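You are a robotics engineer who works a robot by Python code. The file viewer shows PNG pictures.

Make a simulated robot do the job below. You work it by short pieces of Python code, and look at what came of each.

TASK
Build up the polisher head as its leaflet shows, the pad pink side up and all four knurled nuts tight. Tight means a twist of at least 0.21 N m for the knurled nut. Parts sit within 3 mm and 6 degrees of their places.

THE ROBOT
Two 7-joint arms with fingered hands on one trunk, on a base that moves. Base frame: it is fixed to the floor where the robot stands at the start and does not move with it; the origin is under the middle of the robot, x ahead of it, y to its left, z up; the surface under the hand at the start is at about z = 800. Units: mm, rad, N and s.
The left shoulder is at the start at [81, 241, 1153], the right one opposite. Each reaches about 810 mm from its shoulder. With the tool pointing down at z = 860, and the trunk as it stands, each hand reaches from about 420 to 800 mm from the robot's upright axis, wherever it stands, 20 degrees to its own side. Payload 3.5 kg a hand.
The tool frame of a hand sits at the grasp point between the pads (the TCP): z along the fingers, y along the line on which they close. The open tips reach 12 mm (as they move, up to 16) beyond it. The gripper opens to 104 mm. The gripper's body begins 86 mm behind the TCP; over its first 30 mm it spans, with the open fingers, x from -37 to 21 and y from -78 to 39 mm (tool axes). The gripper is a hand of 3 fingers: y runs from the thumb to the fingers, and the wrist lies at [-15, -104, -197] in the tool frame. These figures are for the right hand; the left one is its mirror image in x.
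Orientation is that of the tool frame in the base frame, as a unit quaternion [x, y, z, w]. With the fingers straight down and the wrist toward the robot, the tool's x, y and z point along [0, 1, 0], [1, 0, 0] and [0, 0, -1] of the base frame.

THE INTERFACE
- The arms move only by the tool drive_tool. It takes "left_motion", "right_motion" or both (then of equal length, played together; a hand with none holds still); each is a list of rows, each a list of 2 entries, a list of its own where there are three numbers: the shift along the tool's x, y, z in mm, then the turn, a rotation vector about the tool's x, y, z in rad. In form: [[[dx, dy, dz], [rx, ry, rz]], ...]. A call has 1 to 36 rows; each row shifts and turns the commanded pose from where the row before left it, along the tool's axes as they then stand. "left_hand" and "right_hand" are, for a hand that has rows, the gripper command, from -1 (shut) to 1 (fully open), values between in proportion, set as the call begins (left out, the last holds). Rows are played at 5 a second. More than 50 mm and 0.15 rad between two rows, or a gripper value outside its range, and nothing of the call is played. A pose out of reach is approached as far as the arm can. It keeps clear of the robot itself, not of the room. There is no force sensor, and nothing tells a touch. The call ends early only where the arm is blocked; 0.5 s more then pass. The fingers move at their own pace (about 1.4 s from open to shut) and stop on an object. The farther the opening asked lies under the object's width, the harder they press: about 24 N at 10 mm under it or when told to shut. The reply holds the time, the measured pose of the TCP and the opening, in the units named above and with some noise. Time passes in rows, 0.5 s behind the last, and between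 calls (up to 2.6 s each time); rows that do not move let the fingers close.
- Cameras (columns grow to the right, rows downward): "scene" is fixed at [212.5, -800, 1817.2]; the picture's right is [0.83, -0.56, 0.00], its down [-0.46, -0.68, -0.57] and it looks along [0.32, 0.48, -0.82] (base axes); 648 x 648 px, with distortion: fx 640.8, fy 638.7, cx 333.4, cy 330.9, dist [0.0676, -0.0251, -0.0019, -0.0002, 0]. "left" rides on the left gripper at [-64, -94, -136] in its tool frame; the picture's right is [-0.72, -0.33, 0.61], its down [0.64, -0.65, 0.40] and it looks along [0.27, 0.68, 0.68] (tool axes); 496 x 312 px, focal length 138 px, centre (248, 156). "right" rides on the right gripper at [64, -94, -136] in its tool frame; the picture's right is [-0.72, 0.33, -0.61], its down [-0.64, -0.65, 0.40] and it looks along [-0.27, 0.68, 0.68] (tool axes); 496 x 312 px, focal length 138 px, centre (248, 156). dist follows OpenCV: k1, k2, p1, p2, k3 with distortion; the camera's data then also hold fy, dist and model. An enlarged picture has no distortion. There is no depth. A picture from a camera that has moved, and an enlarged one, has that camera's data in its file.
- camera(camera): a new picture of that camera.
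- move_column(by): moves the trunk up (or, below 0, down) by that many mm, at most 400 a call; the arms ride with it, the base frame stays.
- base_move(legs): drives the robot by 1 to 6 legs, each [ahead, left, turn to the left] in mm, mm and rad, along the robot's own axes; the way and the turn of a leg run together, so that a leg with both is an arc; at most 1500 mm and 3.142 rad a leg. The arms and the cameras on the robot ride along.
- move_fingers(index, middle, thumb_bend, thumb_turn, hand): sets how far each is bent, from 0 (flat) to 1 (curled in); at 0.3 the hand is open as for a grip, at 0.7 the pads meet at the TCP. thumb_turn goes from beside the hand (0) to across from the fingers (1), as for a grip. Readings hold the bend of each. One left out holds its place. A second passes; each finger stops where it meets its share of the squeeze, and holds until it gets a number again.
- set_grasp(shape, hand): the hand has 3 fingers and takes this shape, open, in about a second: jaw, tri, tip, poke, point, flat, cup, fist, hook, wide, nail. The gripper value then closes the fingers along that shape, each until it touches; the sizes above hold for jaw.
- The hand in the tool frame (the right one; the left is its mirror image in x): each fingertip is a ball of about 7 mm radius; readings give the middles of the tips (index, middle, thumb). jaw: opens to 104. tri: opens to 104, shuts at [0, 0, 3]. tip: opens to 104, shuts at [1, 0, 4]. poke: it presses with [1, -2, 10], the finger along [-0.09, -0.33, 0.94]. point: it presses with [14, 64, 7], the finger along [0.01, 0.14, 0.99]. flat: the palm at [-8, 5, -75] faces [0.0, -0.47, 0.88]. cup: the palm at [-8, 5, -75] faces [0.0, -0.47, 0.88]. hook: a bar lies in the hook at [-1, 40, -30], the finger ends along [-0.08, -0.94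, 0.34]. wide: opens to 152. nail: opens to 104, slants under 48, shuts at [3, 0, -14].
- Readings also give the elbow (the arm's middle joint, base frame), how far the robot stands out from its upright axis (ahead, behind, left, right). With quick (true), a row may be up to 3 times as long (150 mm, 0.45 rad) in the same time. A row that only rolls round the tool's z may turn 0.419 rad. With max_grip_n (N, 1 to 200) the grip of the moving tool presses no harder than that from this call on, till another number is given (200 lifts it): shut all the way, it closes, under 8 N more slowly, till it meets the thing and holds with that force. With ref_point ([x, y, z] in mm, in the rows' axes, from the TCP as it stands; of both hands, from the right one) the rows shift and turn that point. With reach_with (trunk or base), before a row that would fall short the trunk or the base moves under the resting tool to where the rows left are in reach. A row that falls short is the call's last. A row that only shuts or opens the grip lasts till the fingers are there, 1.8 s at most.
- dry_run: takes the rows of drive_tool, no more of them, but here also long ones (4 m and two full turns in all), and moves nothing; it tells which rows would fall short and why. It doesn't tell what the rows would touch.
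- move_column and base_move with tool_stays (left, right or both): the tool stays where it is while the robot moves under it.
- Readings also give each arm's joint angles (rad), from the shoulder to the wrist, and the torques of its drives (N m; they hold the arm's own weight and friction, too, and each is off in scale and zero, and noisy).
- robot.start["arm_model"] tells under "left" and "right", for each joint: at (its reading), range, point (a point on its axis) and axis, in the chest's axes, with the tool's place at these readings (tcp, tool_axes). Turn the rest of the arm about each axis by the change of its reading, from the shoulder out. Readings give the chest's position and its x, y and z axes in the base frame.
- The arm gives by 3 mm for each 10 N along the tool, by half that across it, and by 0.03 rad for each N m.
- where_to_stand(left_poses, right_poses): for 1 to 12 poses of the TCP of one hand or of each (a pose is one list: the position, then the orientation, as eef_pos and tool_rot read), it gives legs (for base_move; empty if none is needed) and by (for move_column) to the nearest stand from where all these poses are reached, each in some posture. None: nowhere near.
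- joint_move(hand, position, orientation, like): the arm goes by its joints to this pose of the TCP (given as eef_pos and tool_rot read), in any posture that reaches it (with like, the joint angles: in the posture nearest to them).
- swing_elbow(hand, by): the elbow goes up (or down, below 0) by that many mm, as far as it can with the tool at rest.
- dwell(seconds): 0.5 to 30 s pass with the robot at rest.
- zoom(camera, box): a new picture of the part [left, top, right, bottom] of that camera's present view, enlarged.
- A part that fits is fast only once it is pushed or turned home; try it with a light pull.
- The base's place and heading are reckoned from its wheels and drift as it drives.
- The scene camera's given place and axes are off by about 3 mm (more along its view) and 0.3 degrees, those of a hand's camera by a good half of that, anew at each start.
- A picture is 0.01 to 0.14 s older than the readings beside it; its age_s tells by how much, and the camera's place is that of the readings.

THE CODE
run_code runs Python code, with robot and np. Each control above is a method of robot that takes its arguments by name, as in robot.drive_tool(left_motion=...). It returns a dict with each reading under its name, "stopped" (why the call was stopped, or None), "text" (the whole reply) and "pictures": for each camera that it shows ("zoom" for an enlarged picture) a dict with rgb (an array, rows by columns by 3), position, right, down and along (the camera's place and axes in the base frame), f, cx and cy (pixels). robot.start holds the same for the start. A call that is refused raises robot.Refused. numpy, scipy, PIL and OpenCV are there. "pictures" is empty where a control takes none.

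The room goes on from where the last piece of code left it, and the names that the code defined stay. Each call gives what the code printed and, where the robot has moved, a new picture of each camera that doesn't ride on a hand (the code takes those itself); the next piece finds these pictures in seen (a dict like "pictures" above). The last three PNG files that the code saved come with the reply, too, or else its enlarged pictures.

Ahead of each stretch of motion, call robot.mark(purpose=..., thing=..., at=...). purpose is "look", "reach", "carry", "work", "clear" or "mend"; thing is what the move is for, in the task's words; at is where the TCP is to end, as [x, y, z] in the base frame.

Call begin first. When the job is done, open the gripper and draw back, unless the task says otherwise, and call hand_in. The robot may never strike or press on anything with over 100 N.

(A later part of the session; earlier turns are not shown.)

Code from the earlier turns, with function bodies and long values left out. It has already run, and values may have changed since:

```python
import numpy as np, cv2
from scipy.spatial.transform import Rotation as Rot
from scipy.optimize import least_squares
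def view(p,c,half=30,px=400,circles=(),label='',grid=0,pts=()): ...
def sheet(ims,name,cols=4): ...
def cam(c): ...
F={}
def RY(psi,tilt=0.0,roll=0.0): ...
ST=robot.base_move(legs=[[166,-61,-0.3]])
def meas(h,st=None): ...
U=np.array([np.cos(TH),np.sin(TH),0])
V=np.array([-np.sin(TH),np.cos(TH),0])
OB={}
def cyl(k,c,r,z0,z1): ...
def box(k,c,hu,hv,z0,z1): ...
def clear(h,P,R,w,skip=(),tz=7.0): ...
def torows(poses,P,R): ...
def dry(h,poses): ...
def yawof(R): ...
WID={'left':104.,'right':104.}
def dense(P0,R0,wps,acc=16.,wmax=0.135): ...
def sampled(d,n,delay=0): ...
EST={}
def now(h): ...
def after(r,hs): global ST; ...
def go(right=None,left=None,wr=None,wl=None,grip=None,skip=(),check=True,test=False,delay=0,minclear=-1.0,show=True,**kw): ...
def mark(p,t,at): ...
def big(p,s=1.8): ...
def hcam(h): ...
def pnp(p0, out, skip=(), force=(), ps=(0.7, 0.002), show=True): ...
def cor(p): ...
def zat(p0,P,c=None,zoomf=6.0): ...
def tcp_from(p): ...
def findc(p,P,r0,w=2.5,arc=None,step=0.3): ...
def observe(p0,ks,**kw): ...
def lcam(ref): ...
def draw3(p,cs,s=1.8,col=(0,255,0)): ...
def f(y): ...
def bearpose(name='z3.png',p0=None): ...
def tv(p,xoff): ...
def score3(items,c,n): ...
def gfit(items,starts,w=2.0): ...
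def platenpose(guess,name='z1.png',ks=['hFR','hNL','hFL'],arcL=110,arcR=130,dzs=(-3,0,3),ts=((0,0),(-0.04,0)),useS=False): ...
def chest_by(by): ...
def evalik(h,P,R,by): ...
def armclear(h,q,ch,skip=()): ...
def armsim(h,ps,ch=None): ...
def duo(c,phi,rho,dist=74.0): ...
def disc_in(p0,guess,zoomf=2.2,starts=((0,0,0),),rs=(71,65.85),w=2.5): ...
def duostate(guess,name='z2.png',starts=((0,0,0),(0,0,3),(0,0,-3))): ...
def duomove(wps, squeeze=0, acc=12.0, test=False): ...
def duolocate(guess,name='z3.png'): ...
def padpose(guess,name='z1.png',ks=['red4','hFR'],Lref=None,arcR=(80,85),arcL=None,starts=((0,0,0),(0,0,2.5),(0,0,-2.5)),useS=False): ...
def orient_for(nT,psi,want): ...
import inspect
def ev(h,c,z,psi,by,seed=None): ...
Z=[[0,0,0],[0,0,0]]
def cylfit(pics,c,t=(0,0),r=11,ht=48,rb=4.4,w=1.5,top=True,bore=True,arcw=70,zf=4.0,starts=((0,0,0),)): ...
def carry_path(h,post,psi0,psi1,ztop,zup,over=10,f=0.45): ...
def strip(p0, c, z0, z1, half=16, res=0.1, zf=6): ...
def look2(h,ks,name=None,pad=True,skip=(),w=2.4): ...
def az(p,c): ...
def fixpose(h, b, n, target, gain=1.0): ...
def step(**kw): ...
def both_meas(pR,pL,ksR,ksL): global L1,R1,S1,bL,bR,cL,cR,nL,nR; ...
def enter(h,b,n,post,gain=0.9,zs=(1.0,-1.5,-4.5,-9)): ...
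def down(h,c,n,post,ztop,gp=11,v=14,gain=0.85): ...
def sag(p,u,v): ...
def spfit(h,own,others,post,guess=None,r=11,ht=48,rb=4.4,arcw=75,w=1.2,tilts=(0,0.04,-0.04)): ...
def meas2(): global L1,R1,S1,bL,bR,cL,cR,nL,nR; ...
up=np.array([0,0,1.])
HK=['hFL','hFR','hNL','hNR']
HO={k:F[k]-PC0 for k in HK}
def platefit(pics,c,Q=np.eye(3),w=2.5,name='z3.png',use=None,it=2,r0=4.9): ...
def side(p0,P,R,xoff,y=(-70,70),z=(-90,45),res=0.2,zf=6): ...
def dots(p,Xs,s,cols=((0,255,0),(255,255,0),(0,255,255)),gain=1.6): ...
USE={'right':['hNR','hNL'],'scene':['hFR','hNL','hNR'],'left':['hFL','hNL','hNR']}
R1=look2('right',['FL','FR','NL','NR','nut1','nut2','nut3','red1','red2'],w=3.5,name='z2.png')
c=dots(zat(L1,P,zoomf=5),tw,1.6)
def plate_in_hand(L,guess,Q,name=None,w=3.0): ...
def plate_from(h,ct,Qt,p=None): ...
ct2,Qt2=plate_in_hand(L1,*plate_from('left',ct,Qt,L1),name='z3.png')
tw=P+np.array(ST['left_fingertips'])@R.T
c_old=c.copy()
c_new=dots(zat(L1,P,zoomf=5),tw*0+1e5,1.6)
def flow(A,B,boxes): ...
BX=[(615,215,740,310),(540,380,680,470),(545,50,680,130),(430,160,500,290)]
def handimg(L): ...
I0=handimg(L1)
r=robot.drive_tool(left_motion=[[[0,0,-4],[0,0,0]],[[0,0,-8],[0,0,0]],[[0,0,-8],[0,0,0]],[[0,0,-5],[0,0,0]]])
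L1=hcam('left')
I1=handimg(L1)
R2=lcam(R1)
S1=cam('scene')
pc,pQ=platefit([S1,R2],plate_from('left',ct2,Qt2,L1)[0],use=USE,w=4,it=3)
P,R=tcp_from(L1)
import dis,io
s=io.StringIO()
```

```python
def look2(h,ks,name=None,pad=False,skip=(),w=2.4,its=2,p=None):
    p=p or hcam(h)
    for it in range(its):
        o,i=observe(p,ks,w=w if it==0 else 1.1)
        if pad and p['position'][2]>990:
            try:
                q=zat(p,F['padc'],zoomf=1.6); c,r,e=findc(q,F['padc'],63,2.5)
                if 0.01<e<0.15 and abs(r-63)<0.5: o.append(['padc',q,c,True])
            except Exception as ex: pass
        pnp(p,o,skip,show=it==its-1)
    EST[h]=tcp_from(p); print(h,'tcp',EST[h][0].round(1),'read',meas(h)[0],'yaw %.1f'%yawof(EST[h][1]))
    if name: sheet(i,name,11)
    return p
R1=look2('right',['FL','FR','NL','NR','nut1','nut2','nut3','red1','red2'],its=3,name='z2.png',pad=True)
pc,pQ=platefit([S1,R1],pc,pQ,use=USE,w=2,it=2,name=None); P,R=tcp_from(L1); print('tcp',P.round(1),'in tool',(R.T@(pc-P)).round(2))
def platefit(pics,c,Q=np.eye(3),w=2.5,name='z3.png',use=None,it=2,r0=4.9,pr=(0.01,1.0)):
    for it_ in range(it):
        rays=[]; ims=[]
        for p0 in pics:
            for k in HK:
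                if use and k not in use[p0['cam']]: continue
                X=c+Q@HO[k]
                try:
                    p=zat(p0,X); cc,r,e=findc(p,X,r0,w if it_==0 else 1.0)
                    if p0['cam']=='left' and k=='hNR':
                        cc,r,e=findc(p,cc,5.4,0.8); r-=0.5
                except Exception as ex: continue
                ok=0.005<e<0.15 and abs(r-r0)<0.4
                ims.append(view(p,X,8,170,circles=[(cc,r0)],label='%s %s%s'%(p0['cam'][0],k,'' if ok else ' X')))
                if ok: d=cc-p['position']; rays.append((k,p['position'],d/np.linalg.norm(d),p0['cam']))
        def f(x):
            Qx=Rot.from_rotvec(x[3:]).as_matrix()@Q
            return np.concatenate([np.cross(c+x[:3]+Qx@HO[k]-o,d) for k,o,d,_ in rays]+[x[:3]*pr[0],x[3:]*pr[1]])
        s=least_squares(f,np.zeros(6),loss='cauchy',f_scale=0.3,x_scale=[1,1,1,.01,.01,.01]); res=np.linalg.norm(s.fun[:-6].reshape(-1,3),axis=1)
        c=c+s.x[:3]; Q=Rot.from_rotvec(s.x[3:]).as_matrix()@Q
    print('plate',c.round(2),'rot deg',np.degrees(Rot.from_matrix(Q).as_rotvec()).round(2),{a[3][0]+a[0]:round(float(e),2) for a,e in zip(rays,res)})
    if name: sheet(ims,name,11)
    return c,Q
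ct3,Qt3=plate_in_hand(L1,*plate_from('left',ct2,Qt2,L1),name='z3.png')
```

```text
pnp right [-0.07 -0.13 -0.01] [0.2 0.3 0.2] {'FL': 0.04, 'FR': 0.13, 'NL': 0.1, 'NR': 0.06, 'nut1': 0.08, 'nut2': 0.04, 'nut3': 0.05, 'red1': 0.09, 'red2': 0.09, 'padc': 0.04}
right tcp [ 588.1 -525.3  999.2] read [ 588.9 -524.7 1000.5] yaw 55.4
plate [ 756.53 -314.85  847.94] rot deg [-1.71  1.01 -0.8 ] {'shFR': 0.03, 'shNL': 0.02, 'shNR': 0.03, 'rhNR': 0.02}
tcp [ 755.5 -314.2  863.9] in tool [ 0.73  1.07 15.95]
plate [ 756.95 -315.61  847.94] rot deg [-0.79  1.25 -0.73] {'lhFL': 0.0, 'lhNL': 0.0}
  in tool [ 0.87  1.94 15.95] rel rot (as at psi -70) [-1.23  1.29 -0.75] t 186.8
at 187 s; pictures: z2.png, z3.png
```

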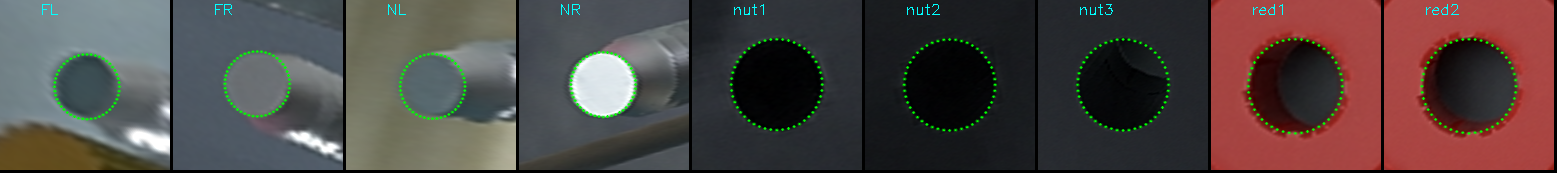

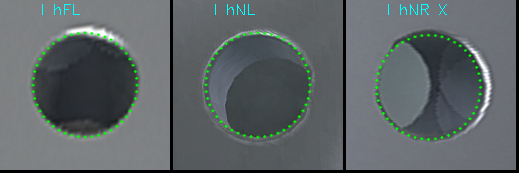

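```python
PK=dict(hFL='FL',hFR='FR',hNL='NL',hNR='NR'); TC=np.mean([F[k] for k in PK.values()],0)
ang=np.mean([np.arctan2(np.cross(HO[h],F[k]-TC)[2],HO[h]@(F[k]-TC)) for h,k in PK.items()]); TQ=Rot.from_rotvec([0,0,ang]).as_matrix()
print(TC.round(2),np.degrees(ang).round(3),[(TC+TQ@HO[h]-F[k])[:2].round(2).tolist() for h,k in PK.items()])
EST['left']=tcp_from(L1); P,R=now('left'); CT=R.T@(pc-P); QT=R.T@pQ
def for_plate(c,Q=None):
    Q=TQ if Q is None else Q; Rn=Q@QT.T; return np.array(c,float)-Rn@CT,Rn
for k in ('tp','tpk'): OB.pop(k,None)
path=[for_plate(pc+[-12,4,112])+(22,35),for_plate([TC[0]+60,TC[1]-14,978])+(24,50),for_plate([TC[0],TC[1],966])+(16,6),for_plate([TC[0],TC[1],958])+(5,)]
d=dense(P,R,path,acc=7.0); n=int(np.ceil(d[0][-1])); ps=sampled(d,n)
gx=np.array([[a,b,z_] for a in np.linspace(-92,92,24) for b in np.linspace(-92,92,24) for z_ in (-6.7,)]); gx=gx[:,0:1]*U+gx[:,1:2]*V+gx[:,2:3]*up
cl=[min((f(p+r_@CT+gx@(r_@QT).T).min(),k) for k,f in OB.items()) for p,r_ in ps]; print(n,min(cl),[round(c[0]) for c in cl]); print(dry('left',ps))
```

```text
[ 517.59 -267.55  943.07] 0.009 [[0.0, -0.05], [0.03, 0.03], [-0.01, 0.06], [-0.02, -0.04]]
19 (np.float64(8.34644107985427), 'NL') [28, 34, 45, 54, 51, 52, 38, 20, 17, 19, 22, 24, 26, 26, 24, 21, 18, 12, 8]
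every row is in reach
at 187 s; pictures: scene
```

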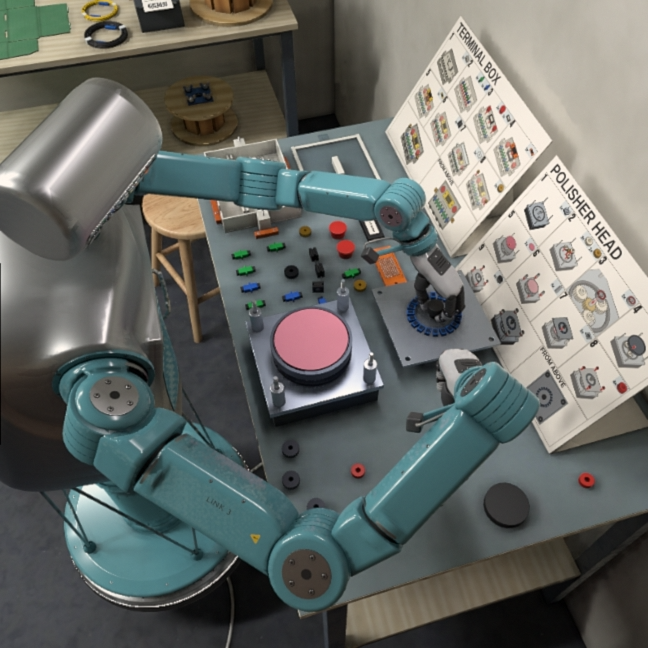

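```python
path=[for_plate(pc+[-12,4,126])+(22,35),for_plate([TC[0]+60,TC[1]-14,986])+(24,50),for_plate([TC[0],TC[1],969])+(16,6),for_plate([TC[0],TC[1],959])+(5,)]
d=dense(P,R,path,acc=7.0); n=int(np.ceil(d[0][-1])); ps=sampled(d,n); t=dry('left',ps); print(n,t)
assert 'short' not in t
mark('carry','top plate',ps[-1][0]-[0,0,40])
r=robot.drive_tool(left_motion=torows(ps,P,R)); after(r,0); EST.pop('left',None)
print(r['stopped'],meas('left')[0],(meas('left')[0]-ps[-1][0]).round(1),ST['left_fingertips'],ST['left_elbow'],ST['left_joint angles'])
L1=hcam('left'); I2=handimg(L1); print(np.array(flow(I1,I2,BX)).round(1).tolist())
R2=look2('right',['nut1','nut2','nut3','red1','red2'],its=2); print((R2['position']-R1['position']).round(2))
R2=lcam(R1); S1=cam('scene'); P,R=tcp_from(L1)
USE2={'right':HK,'scene':HK}
pc,pQ=platefit([S1,R2],P+R@CT,R@QT,use=USE2,w=4,it=3)
print([(h,(pc+pQ@HO[h]-F[k]).round(2).tolist()) for h,k in PK.items()])
sheet([big(R2),big(L1)],'y1.png',2)
```

```text
20 every row is in reach
None [ 516.6 -267.8  971.7] [ 0.4 -0.4 -3.2] [[-5.8, 14.8, 4.6], [10.6, 11.9, 3.6], [1.1, -18.4, 2.9]] [614.3, 55.5, 1065.3] [1.609, 0.188, -1.185, 2.107, 1.075, -1.6, 0.866]
[[4.7, 2.2, 0.8], [19.1, -4.8, 0.4], [-4.7, -2.3, 0.9], [-0.4, 1.1, 1.0]]
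pnp right [-0.03 -0.02 -0.03] [-0.2 -0.   0.1] {'nut1': 0.02, 'nut2': 0.02, 'nut3': 0.02, 'red1': 0.03, 'red2': 0.01}
right tcp [ 587.8 -524.7  999.3] read [ 588.5 -524.7 1000.5] yaw 55.4
[-0.07  0.75  0.25]
plate [ 519.02 -268.66  955.64] rot deg [-2.59  1.22 -0.38] {'shFL': 0.15, 'shFR': 0.15, 'shNL': 0.17, 'shNR': 0.22, 'rhFL': 0.43, 'rhFR': 0.28, 'rhNR': 0.38}
[('hFL', [1.74, -1.94, 8.06]), ('hFR', [0.81, -1.36, 16.01]), ('hNL', [2.07, -0.77, 9.1]), ('hNR', [1.1, -0.36, 17.09])]
at 191 s; pictures: scene, z3.png, y1.png
```

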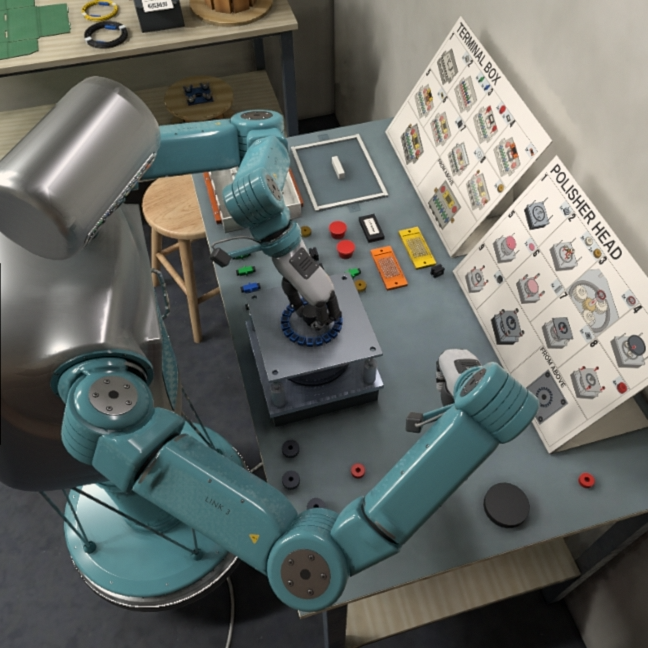

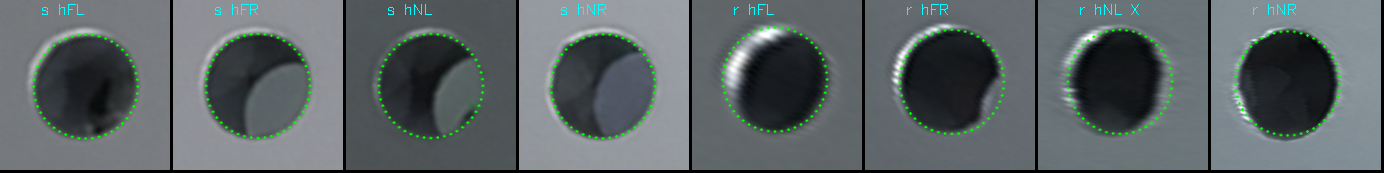

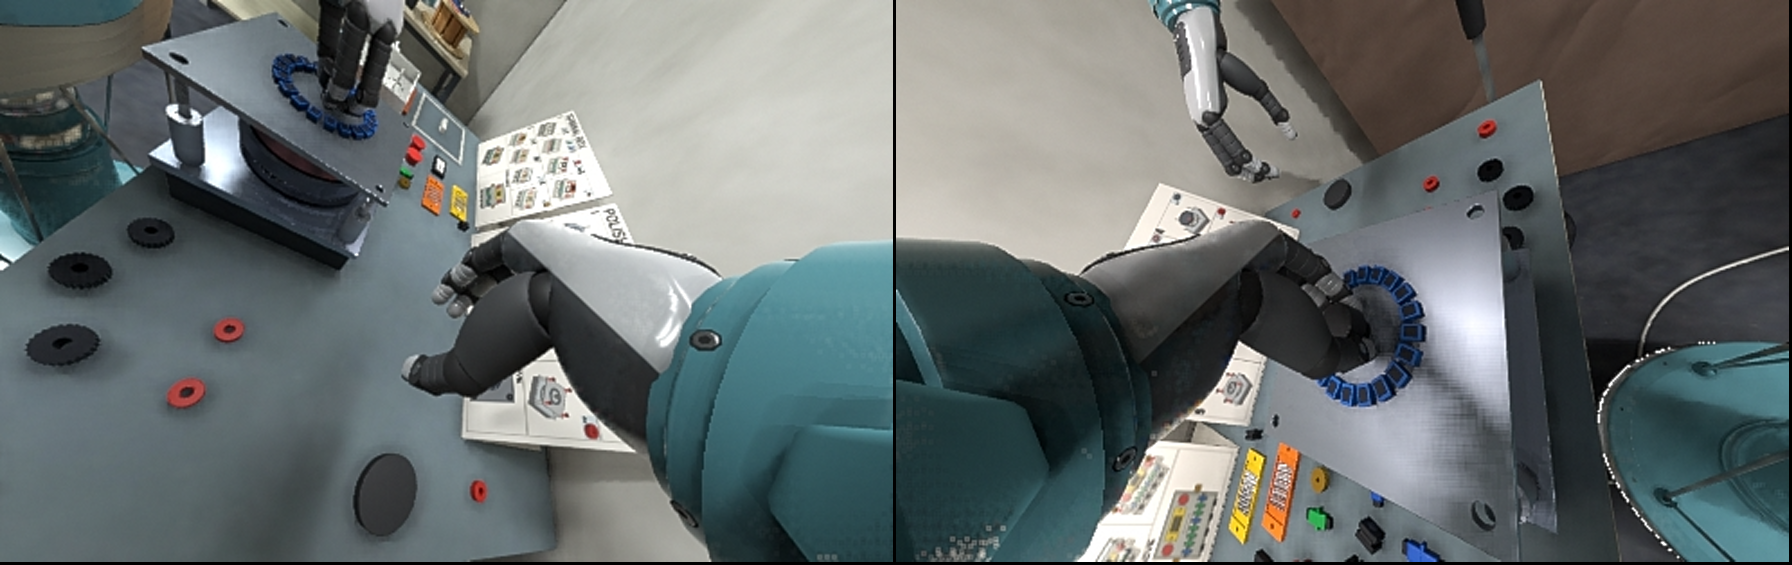

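```python
print('hand rot err',np.degrees(Rot.from_matrix(meas('left')[1]@ps[-1][1].T).as_rotvec()).round(2),'cmd vs upright',np.degrees(Rot.from_matrix(ps[-1][1]@RY(-70).T).as_rotvec()).round(2))
L1=look2('left',['nut2','nut3','red2','red3','red4','nut1'],name='z2.png'); 
R2=look2('right',['nut1','nut2','nut3','red1','red2'],p=lcam(R1),its=1)
USE2={'right':['hFR','hNR'],'scene':HK,'left':['hFL','hNL','hNR']}
pc,pQ=platefit([S1,L1,R2],pc,pQ,use=USE2,w=2,it=2)
print([(h,(pc+pQ@HO[h]-F[k]).round(2).tolist()) for h,k in PK.items()])
P,R=now('left'); print('in tool',(R.T@(pc-P)).round(2),np.degrees(Rot.from_matrix(RY(-70)@R.T@pQ).as_rotvec()).round(2),'before',CT.round(2),np.degrees(Rot.from_matrix(RY(-70)@QT).as_rotvec()).round(2))
sheet([I1,I2,big(zat(L1,F['NL'],zoomf=6),1.6),big(zat(R2,F['NR'],zoomf=6),1.6)],'y1.png',2)
```

```text
hand rot err [-0.24  0.1   0.16] cmd vs upright [ 2.15 -1.05  0.82]
pnp left [0.01 0.13 0.2 ] [-0.   0.1 -0.1] {'nut2': 0.03, 'nut3': 0.06, 'red2': 0.14, 'red3': 0.07, 'red4': 0.0}
left tcp [ 516.6 -267.4  971.6] read [ 516.6 -267.8  971.7] yaw -68.9
pnp right [-0.17  0.04  0.05] [ 0.3 -0.7 -0.1] {'nut1': 0.07, 'nut2': 0.04, 'nut3': 0.08, 'red1': 0.05, 'red2': 0.04}
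right tcp [ 587.8 -525.2  999.3] read [ 588.5 -524.7 1000.5] yaw 55.4
plate [ 518.76 -268.9   955.79] rot deg [-2.69  1.39 -0.35] {'shFL': 0.28, 'shFR': 0.16, 'shNL': 0.11, 'shNR': 0.11, 'lhFL': 0.4, 'lhNL': 0.27, 'rhFR': 0.07, 'rhNR': 0.22}
[('hFL', [1.44, -2.14, 7.83]), ('hFR', [0.61, -1.57, 16.18]), ('hNL', [1.75, -1.05, 9.23]), ('hNR', [0.88, -0.65, 17.62])]
in tool [ 1.11  2.61 15.76] [-4.59  2.26 -1.41] before [ 0.73  1.07 15.95] [-2.15  1.05 -0.81]
at 191 s; pictures: z2.png, z3.png, y1.png
```

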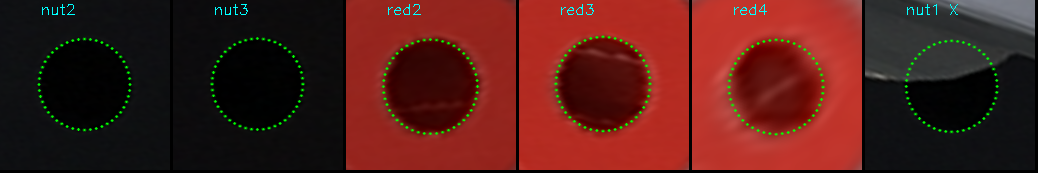

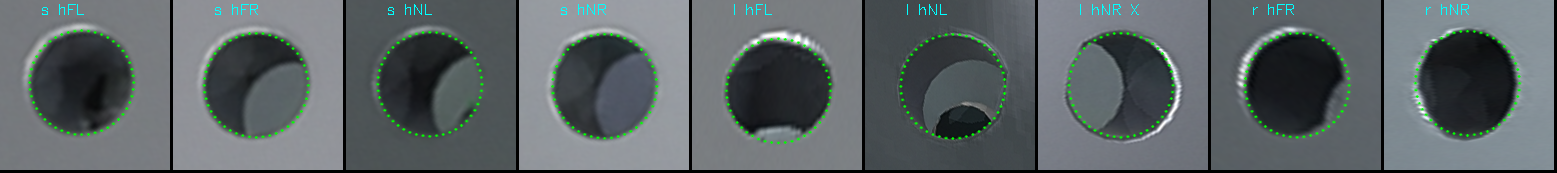

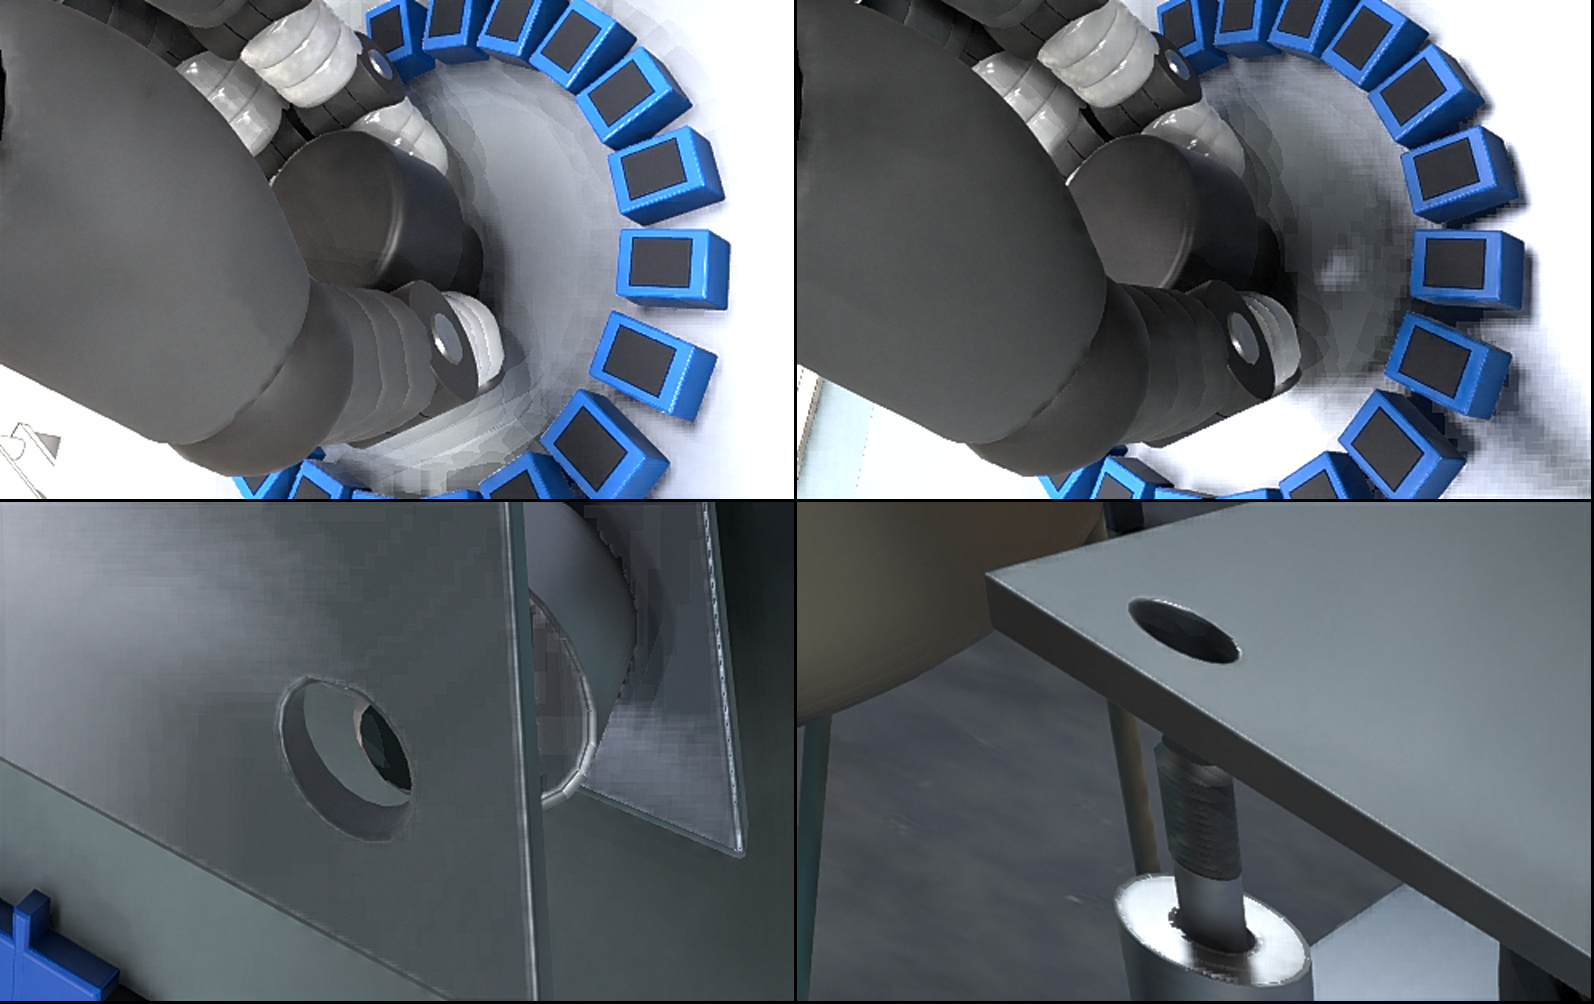

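```python
def holes(pc,pQ): return np.array([pc+pQ@(HO[h]-[0,0,6.7])-F[k] for h,k in PK.items()])
def plate_fix(pc,pQ,dz,gain=1.0):
    e=holes(pc,pQ); rr=np.array([HO[h] for h in PK]); m=e.mean(0); a=np.mean([np.cross(r_,x-m)[2]/(r_@r_) for r_,x in zip(rr,e)])
    P,R=now('left'); Qz=Rot.from_rotvec([0,0,-a*gain]).as_matrix()
    return np.array([P[0]-gain*m[0],P[1]-gain*m[1],P[2]+dz]),Qz@R
def plate_meas(guess,name='z3.png'):
    global L1,R2,S1,pc,pQ
    L1=look2('left',['nut2','nut3','red2','red3','red4']); R2=look2('right',['nut1','nut2','nut3','red1','red2'],p=lcam(R1),its=1); S1=cam('scene')
    P,R=now('left'); pc,pQ=platefit([S1,L1,R2],P+R@CT if guess is None else guess,pQ,use=USE2,w=3,it=2,name=name)
    print('hole bottoms - post tops',holes(pc,pQ).round(2).tolist(),'in tool',(R.T@(pc-P)).round(2))
    return R.T@(pc-P)
P,R=now('left'); CT=R.T@(pc-P)
t=plate_fix(pc,pQ,0.6,0.9); mark('carry','top plate',t[0]-[0,0,37]); step(left=[t]); CT=plate_meas(None)
sheet([big(zat(L1,F['NL'],zoomf=6),1.6),big(zat(R2,F['NR'],zoomf=6),1.6)],'y1.png',2)
```

```text
left at [ 513.7 -264.7  973.1] err [-1.9  1.2  0.9] None
pnp left [0.21 0.01 0.09] [ 0.   0.4 -0.1] {'nut2': 0.04, 'red2': 0.08, 'red3': 0.1, 'red4': 0.03}
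left tcp [ 515.2 -264.9  973.4] read [ 513.7 -264.7  973.1] yaw -69.0
pnp right [-0.16  0.13  0.13] [ 0.5 -0.7  0. ] {'nut1': 0.05, 'nut2': 0.02, 'nut3': 0.07, 'red1': 0.06, 'red2': 0.05}
right tcp [ 587.8 -525.   999.3] read [ 588.4 -524.5 1000.8] yaw 55.4
plate [ 517.04 -266.6   957.  ] rot deg [-2.82  2.77 -0.31] {'shFL': 0.04, 'shFR': 0.12, 'shNL': 0.14, 'shNR': 0.11, 'lhFL': 0.09, 'lhNL': 0.06, 'lhNR': 0.17}
hole bottoms - post tops [[-0.76, -0.17, -0.17], [-1.35, 0.42, 9.68], [-0.38, 0.91, 4.8], [-1.01, 1.33, 14.68]] in tool [ 0.68  2.73 16.39]
at 192 s; pictures: scene, z3.png, y1.png
```

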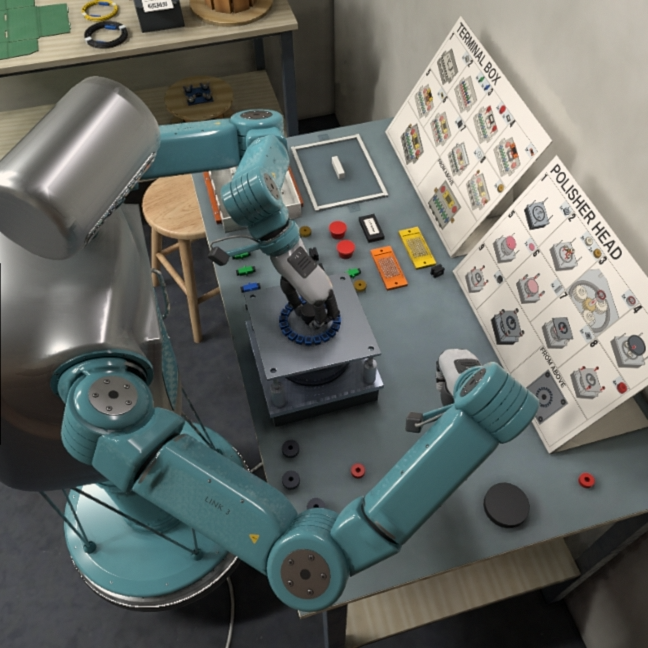

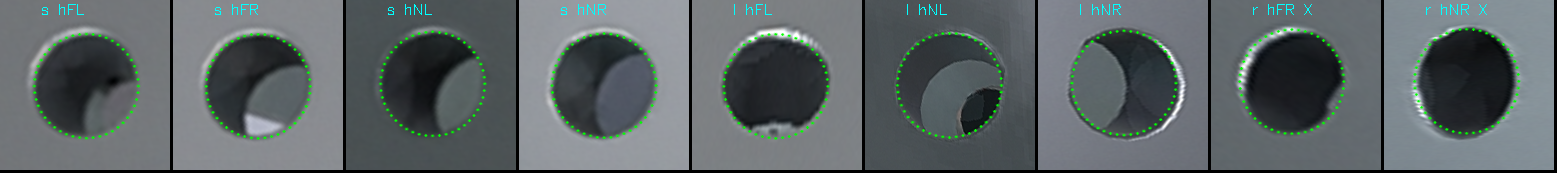

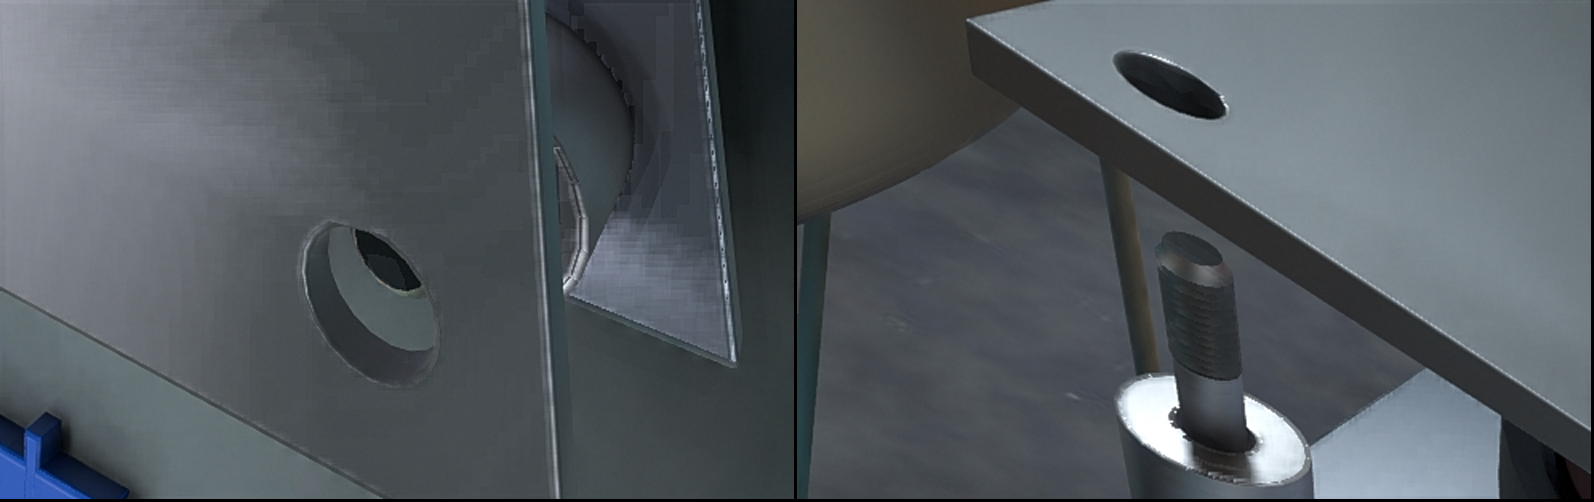

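```python
ts=[plate_fix(pc,pQ,-dz,0.7) for dz in (1.5,4,7,10,13,16,18)]
mark('carry','top plate',ts[-1][0]-[0,0,20]); step(left=ts); CT=plate_meas(None); print(ST['left_fingertips'],ST['left_joint torques'])
sheet([big(zat(L1,F['NL'],zoomf=6),1.6),big(zat(R2,F['NR'],zoomf=6),1.6),big(zat(S1,TC,zoomf=4),1.2),handimg(L1)],'y1.png',2)
```

```text
left at [ 515.3 -267.1  956.3] err [-0.5 -1.8  0.9] None
pnp left [-0.09 -0.34 -0.2 ] [-0.3 -0.   0.1] {'nut2': 0.06, 'nut3': 0.09, 'red2': 0.09, 'red3': 0.14, 'red4': 0.04}
left tcp [ 516.4 -266.4  957.7] read [ 515.3 -267.1  956.3] yaw -68.6
pnp right [-0.15  0.03  0.09] [ 0.3 -0.7 -0.1] {'nut1': 0.06, 'nut2': 0.03, 'nut3': 0.07, 'red1': 0.06, 'red2': 0.04}
right tcp [ 587.8 -525.2  999.3] read [ 588.5 -524.7 1000.7] yaw 55.4
plate [ 518.24 -268.14  940.97] rot deg [-2.69  1.74  0.12] {'shFL': 0.13, 'shFR': 0.18, 'shNL': 0.33, 'shNR': 0.15, 'lhFL': 0.63, 'lhNR': 0.37, 'rhFR': 0.18}
hole bottoms - post tops [[0.26, -0.89, -14.29], [0.71, -0.7, -5.67], [0.2, -1.02, -11.92], [0.61, -1.01, -3.26]] in tool [ 0.64  2.76 16.69]
[[-5.8, 14.8, 4.6], [11.0, 12.9, 2.9], [1.1, -18.4, 2.9]] [16.79, -1.39, 12.11, 0.86, -1.86, 1.58, 0.18]
at 194 s; pictures: scene, z3.png, y1.png
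```

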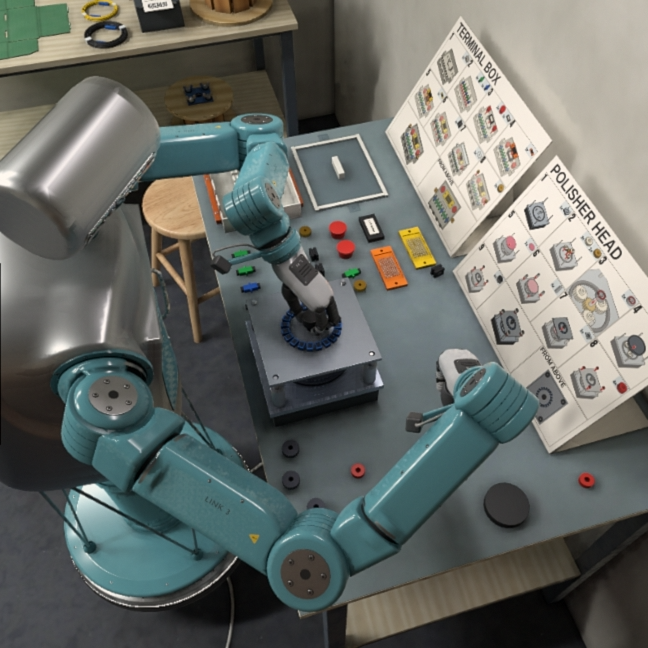

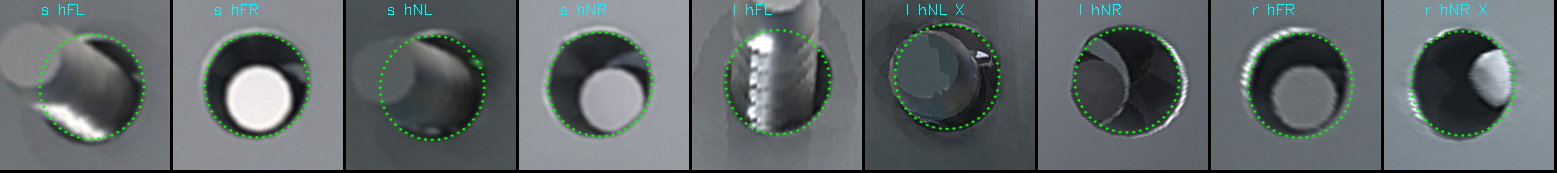

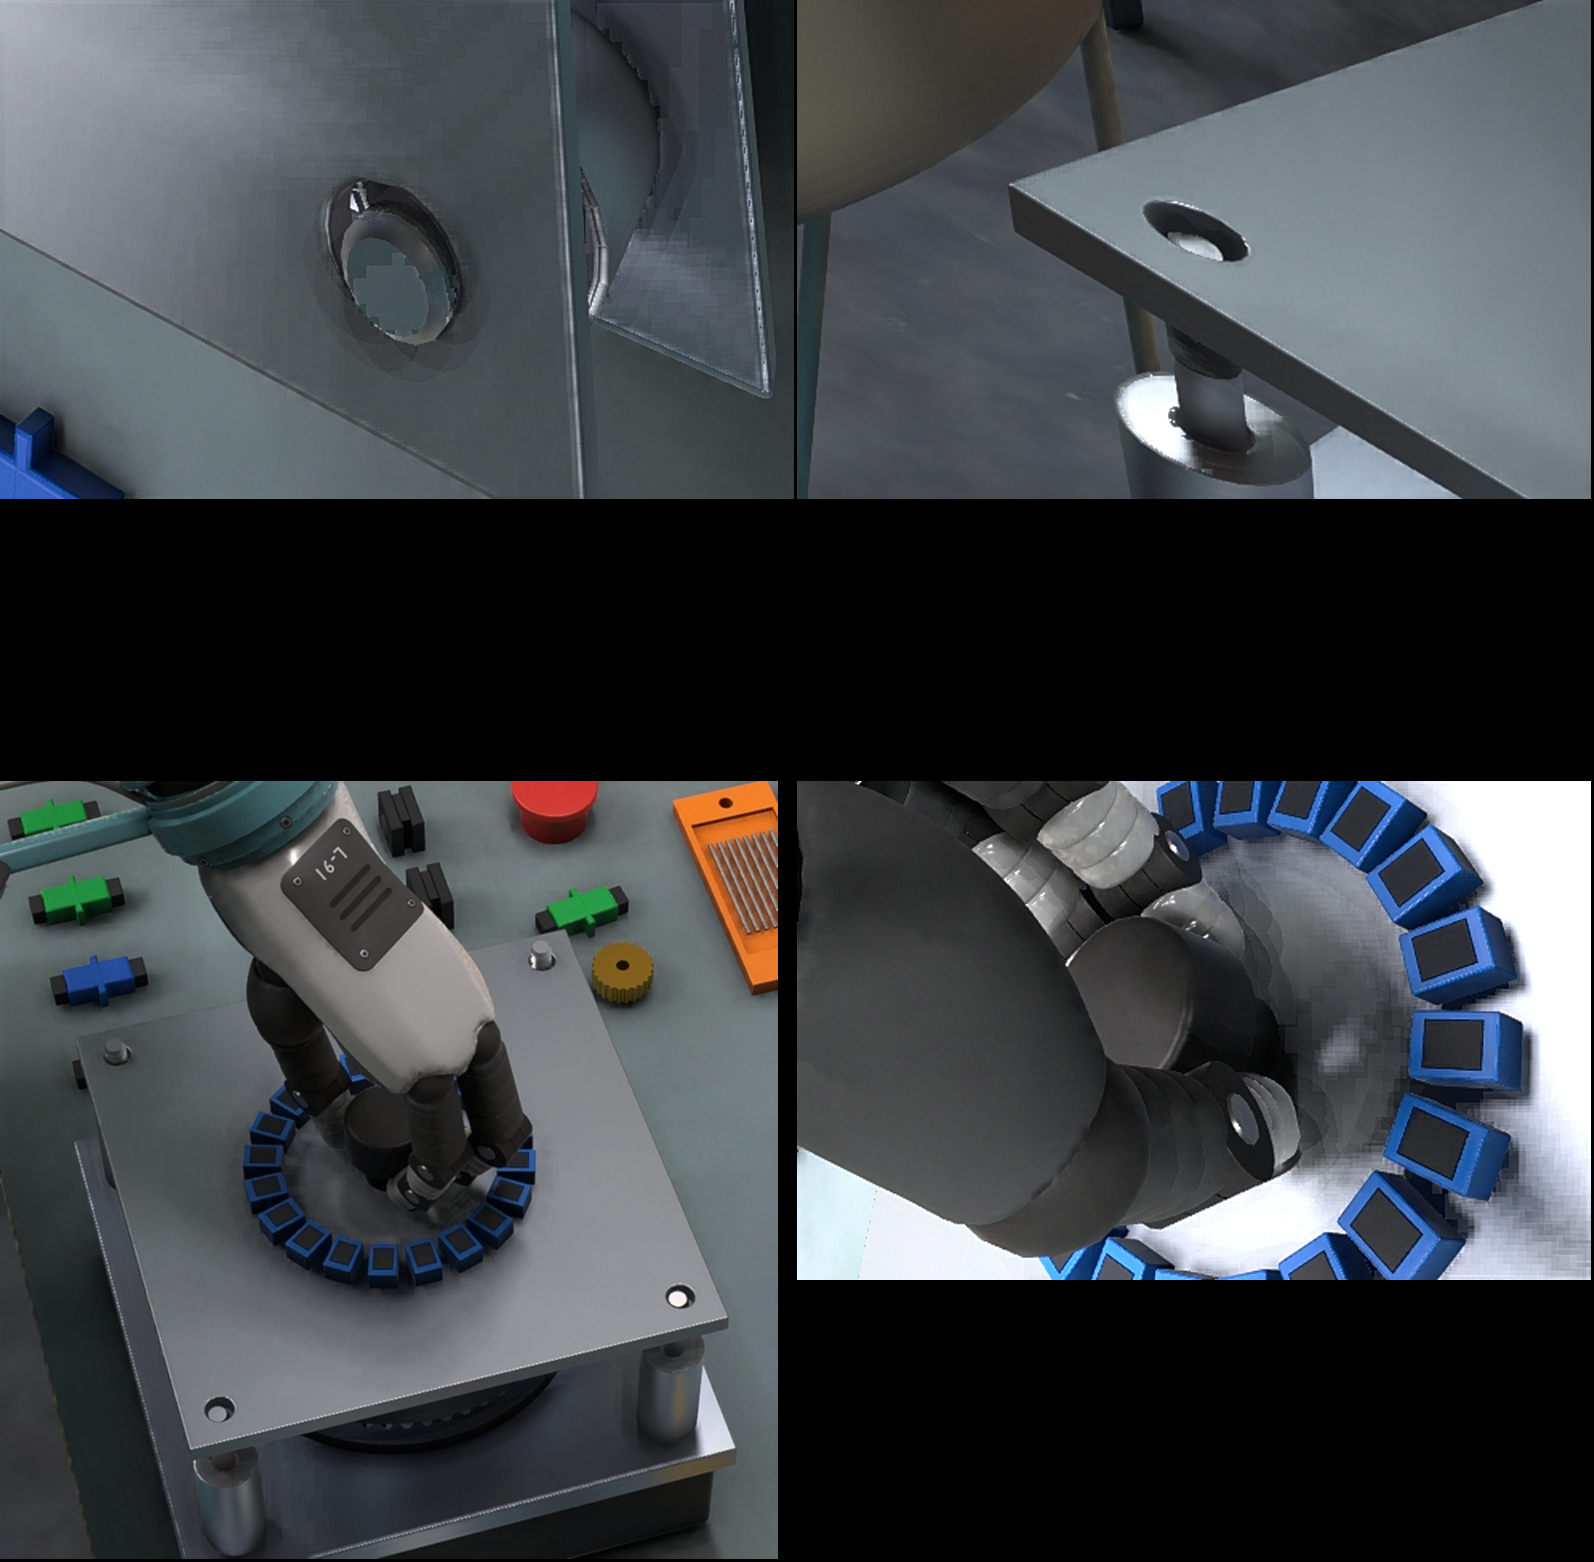

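```python
ts=[plate_fix(pc,pQ,-dz,0.7) for dz in (4,9,14,18,21,23,24.5)]
mark('carry','top plate',ts[-1][0]); step(left=ts)
S1=cam('scene'); L1=look2('left',['nut2','nut3','red2','red3','red4']); P,R=now('left'); print('plate top by the hand',(P+R@CT).round(1),ST['left_joint torques'])
R2=lcam(R1); sheet([big(zat(R2,F['NR']-[0,0,25],zoomf=6),1.6),big(zat(R2,F['FR']-[0,0,25],zoomf=6),1.6)],'y1.png',2)
```

```text
left at [ 513.6 -267.1  935.6] err [-2.5 -1.4  2.4] None
pnp left [-0.15  0.1   0.04] [-0.1 -0.2 -0.2] {'nut2': 0.04, 'nut3': 0.05, 'red2': 0.14, 'red3': 0.03, 'red4': 0.04}
left tcp [ 514.6 -266.2  935.6] read [ 513.6 -267.1  935.6] yaw -68.5
plate top by the hand [ 516.5 -268.   918.9] [13.62, -1.65, 8.05, 1.27, -1.05, 0.94, 0.17]
at 195 s; pictures: scene, y1.png
```

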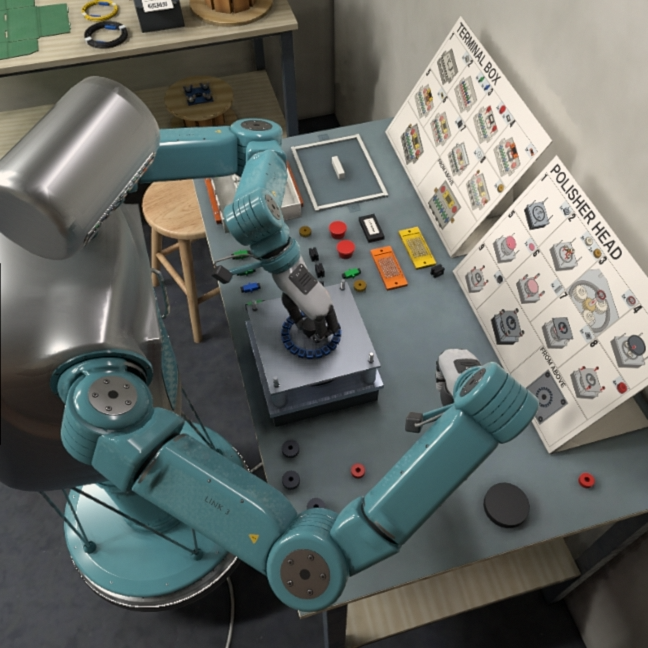

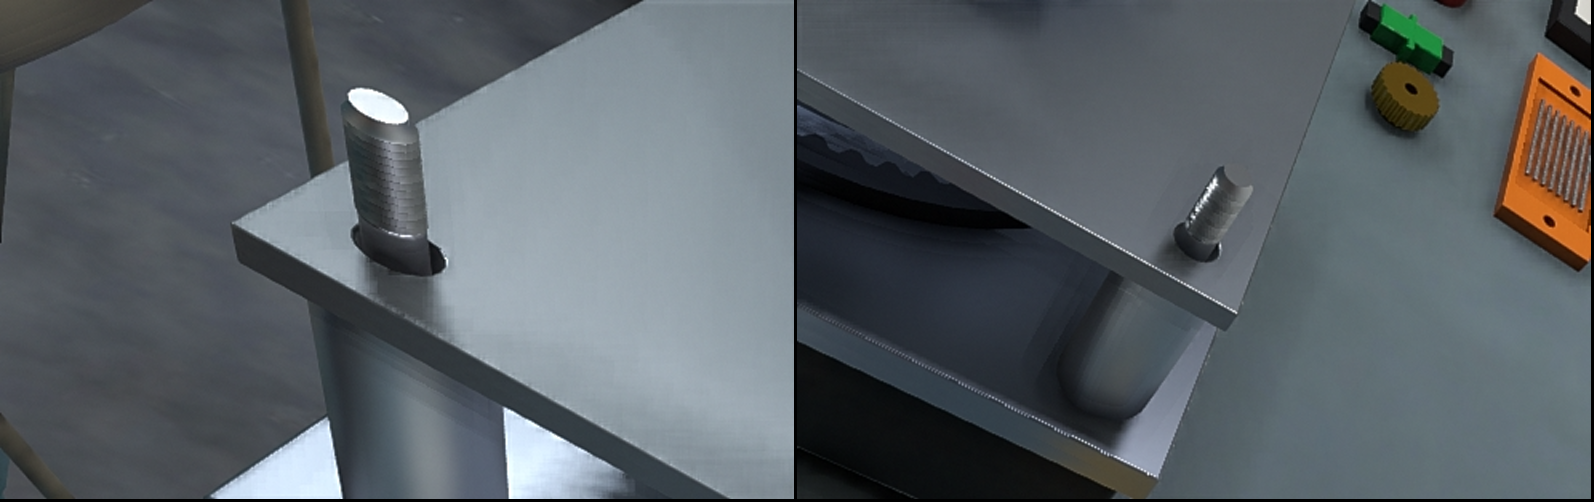

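```python
mark('clear','top plate',meas('left')[0]+[0,0,60])
r=robot.drive_tool(left_motion=[Z],left_hand=-1+2*40/104); after(r,0); EST.pop('left',None); WID['left']=40; print(meas('left')[0],ST['left_fingertips'])
mark('reach','red spacer',[*F['red4'][:2],793])
r=robot.set_grasp(shape='nail',hand='right'); after(r,0); WID['right']=104; print(ST['right_fingertips'],ST['right_gripper_width'])
TPZ=918.8
box('tp',TC,93,93,912,TPZ); cyl('tpk',TC,14.7,TPZ,950.5)
def sd_conn(P):
    r=np.hypot(P[:,0]-TC[0],P[:,1]-TC[1]); d=np.stack([np.abs(r-46)-7,np.abs(P[:,2]-(TPZ+5))-5],1); return np.linalg.norm(np.maximum(d,0),axis=1)+np.minimum(d.max(1),0)
OB['tpc']=sd_conn
for k in HK: F.pop(k)
F.pop('padc')
L1=look2('left',['nut2','nut3','red2','red3','red4','FL','NR']); P,R=now('left'); print('knob in tool',(R.T@(np.array([*TC[:2],950])-P)).round(1))
EST.pop('right',None)
gR=np.array([*F['red4'][:2],905.]); gL=np.array([590,-70,1040.])
pL=[(P+[0,0,42],R,20,14),(gL,RY(-70),40)]
pR=[(np.array([670,-625,975.]),RY(5),40,60),(gR,RY(-40),35)]
go(right=pR,left=pL,skip=['tpk','tpc'],test=True)
print([ (p,clear('right',np.array([*F['red4'][:2],812]),RY(p),40,['red4'])) for p in (-50,-40,-30)])
```

```text
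[ 513.3 -266.   933.3] [[-6.2, 30.5, 4.6], [11.7, 27.8, 4.1], [0.2, -26.8, 3.2]]
[[-0.3, 56.6, 2.2], [-8.9, -3.9, -42.9], [0.2, -58.6, 2.6]] 96.7
pnp left [ 0.16  0.33 -0.61] [0.  1.6 0.2] {'nut2': 0.15, 'red2': 0.06, 'FL': 0.06, 'NR': 0.12}
left tcp [ 514.6 -266.4  934.6] read [ 513.6 -267.2  933.8] yaw -68.5
knob in tool [  2.8   1.9 -15.3]
right rows 16 clear 48.7 leaf1 @11
left rows 16 clear 7.2 tp @0
every row is in reach
left fingertips at the last pose, as now bent (base frame): [[595.0, -98.0, 1035.0], [611.0, -93.0, 1034.0], [582.0, -45.0, 1035.0]]
right fingertips at the last pose, as now bent (base frame): [[818.0, -732.0, 901.0], [765.0, -700.0, 951.0], [729.0, -657.0, 903.0]]
[(-50, (np.float64(39.0421466336684), 'leaf1')), (-40, (np.float64(43.826328238731364), 'leaf1')), (-30, (np.float64(46.210357384530994), 'leaf1'))]
at 200 s; pictures: scene, 1880_zoom.png, 1881_zoom.png, 1882_zoom.png
```

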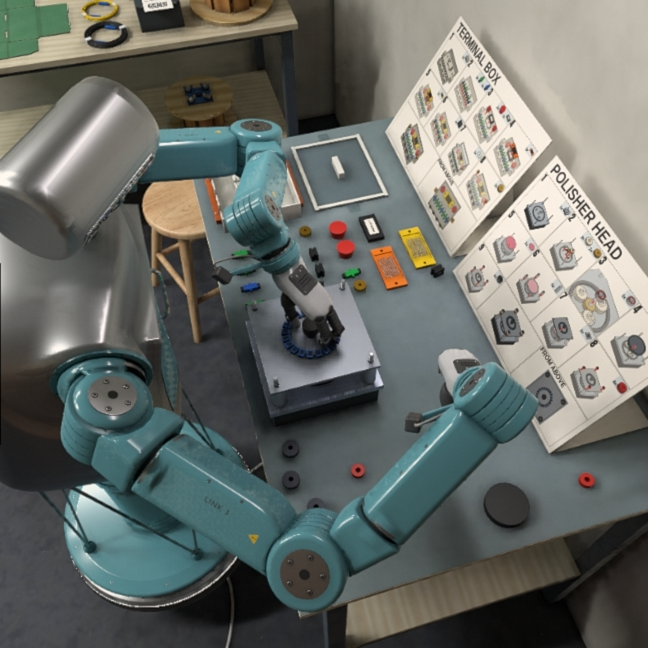

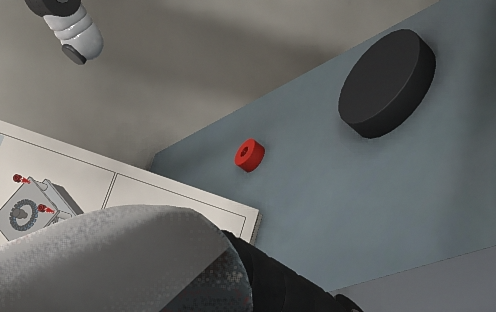

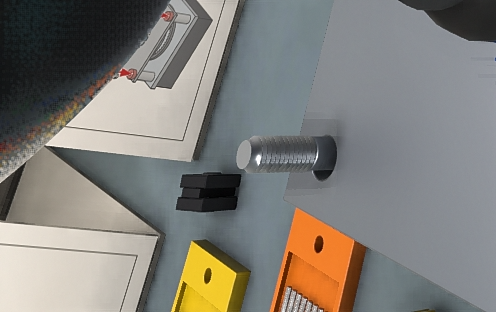

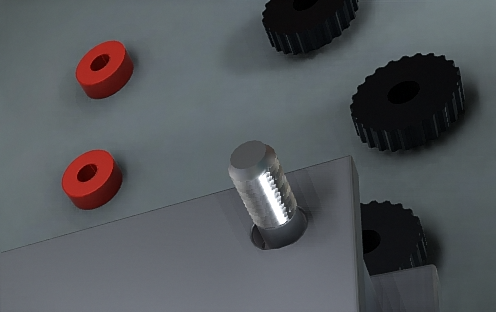

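```python
mark('reach','red spacer',[*F['red4'][:2],793])
go(right=pR,left=pL,wr=37,skip=['tpk','tpc'])
r=robot.move_column(by=-80); after(r,0); EST.clear(); BY=-125
print(r['stopped'],meas('right')[0],meas('left')[0],ST['right_elbow'],ST['left_elbow'],ST['right_joint angles'],ST['right_fingertips'],ST['right_gripper_width'])
R1=look2('right',['red4'],name='z1.png',its=1); P,R=now('right'); print((R.T@(F['red4']-P)).round(2))
S1=cam('scene')
sheet([big(zat(R1,F['red4'],zoomf=4),1.6),big(zat(S1,P,zoomf=6),1.0)],'y1.png',2)
```

```text
right rows 16 clear 56.6 leaf1 @13
left rows 16 clear 7.2 tp @0
right at [ 769.7 -694.   903.4] err [-6.1  0.6 -1.6] [-0.26 -0.25  0.41] w 38.3 stopped None
left at [ 590.3  -70.2 1037.2] err [ 0.3 -0.2 -2.8] [ 0.56  0.1  -0.19] w 40.5 stopped None
None [ 770.3 -694.3  827. ] [590.7 -71.2 958. ] [430.6, -545.0, 936.6] [616.9, 248.7, 985.4] [1.482, 0.431, -0.396, 0.881, 0.339, -1.351, 0.372] [[2.2, 26.2, -13.6], [-9.0, -3.7, -46.8], [1.0, -27.1, -15.1]] 38.3
pnp right [ 0.37  0.18 -0.04] [ 0.5 -0.4  0.1] {'red4': 0.03}
right tcp [ 770.7 -692.6  826.2] read [ 770.3 -694.3  827. ] yaw -39.6
[ 1.71  5.04 17.17]
at 206 s; pictures: scene, z1.png, y1.png
```

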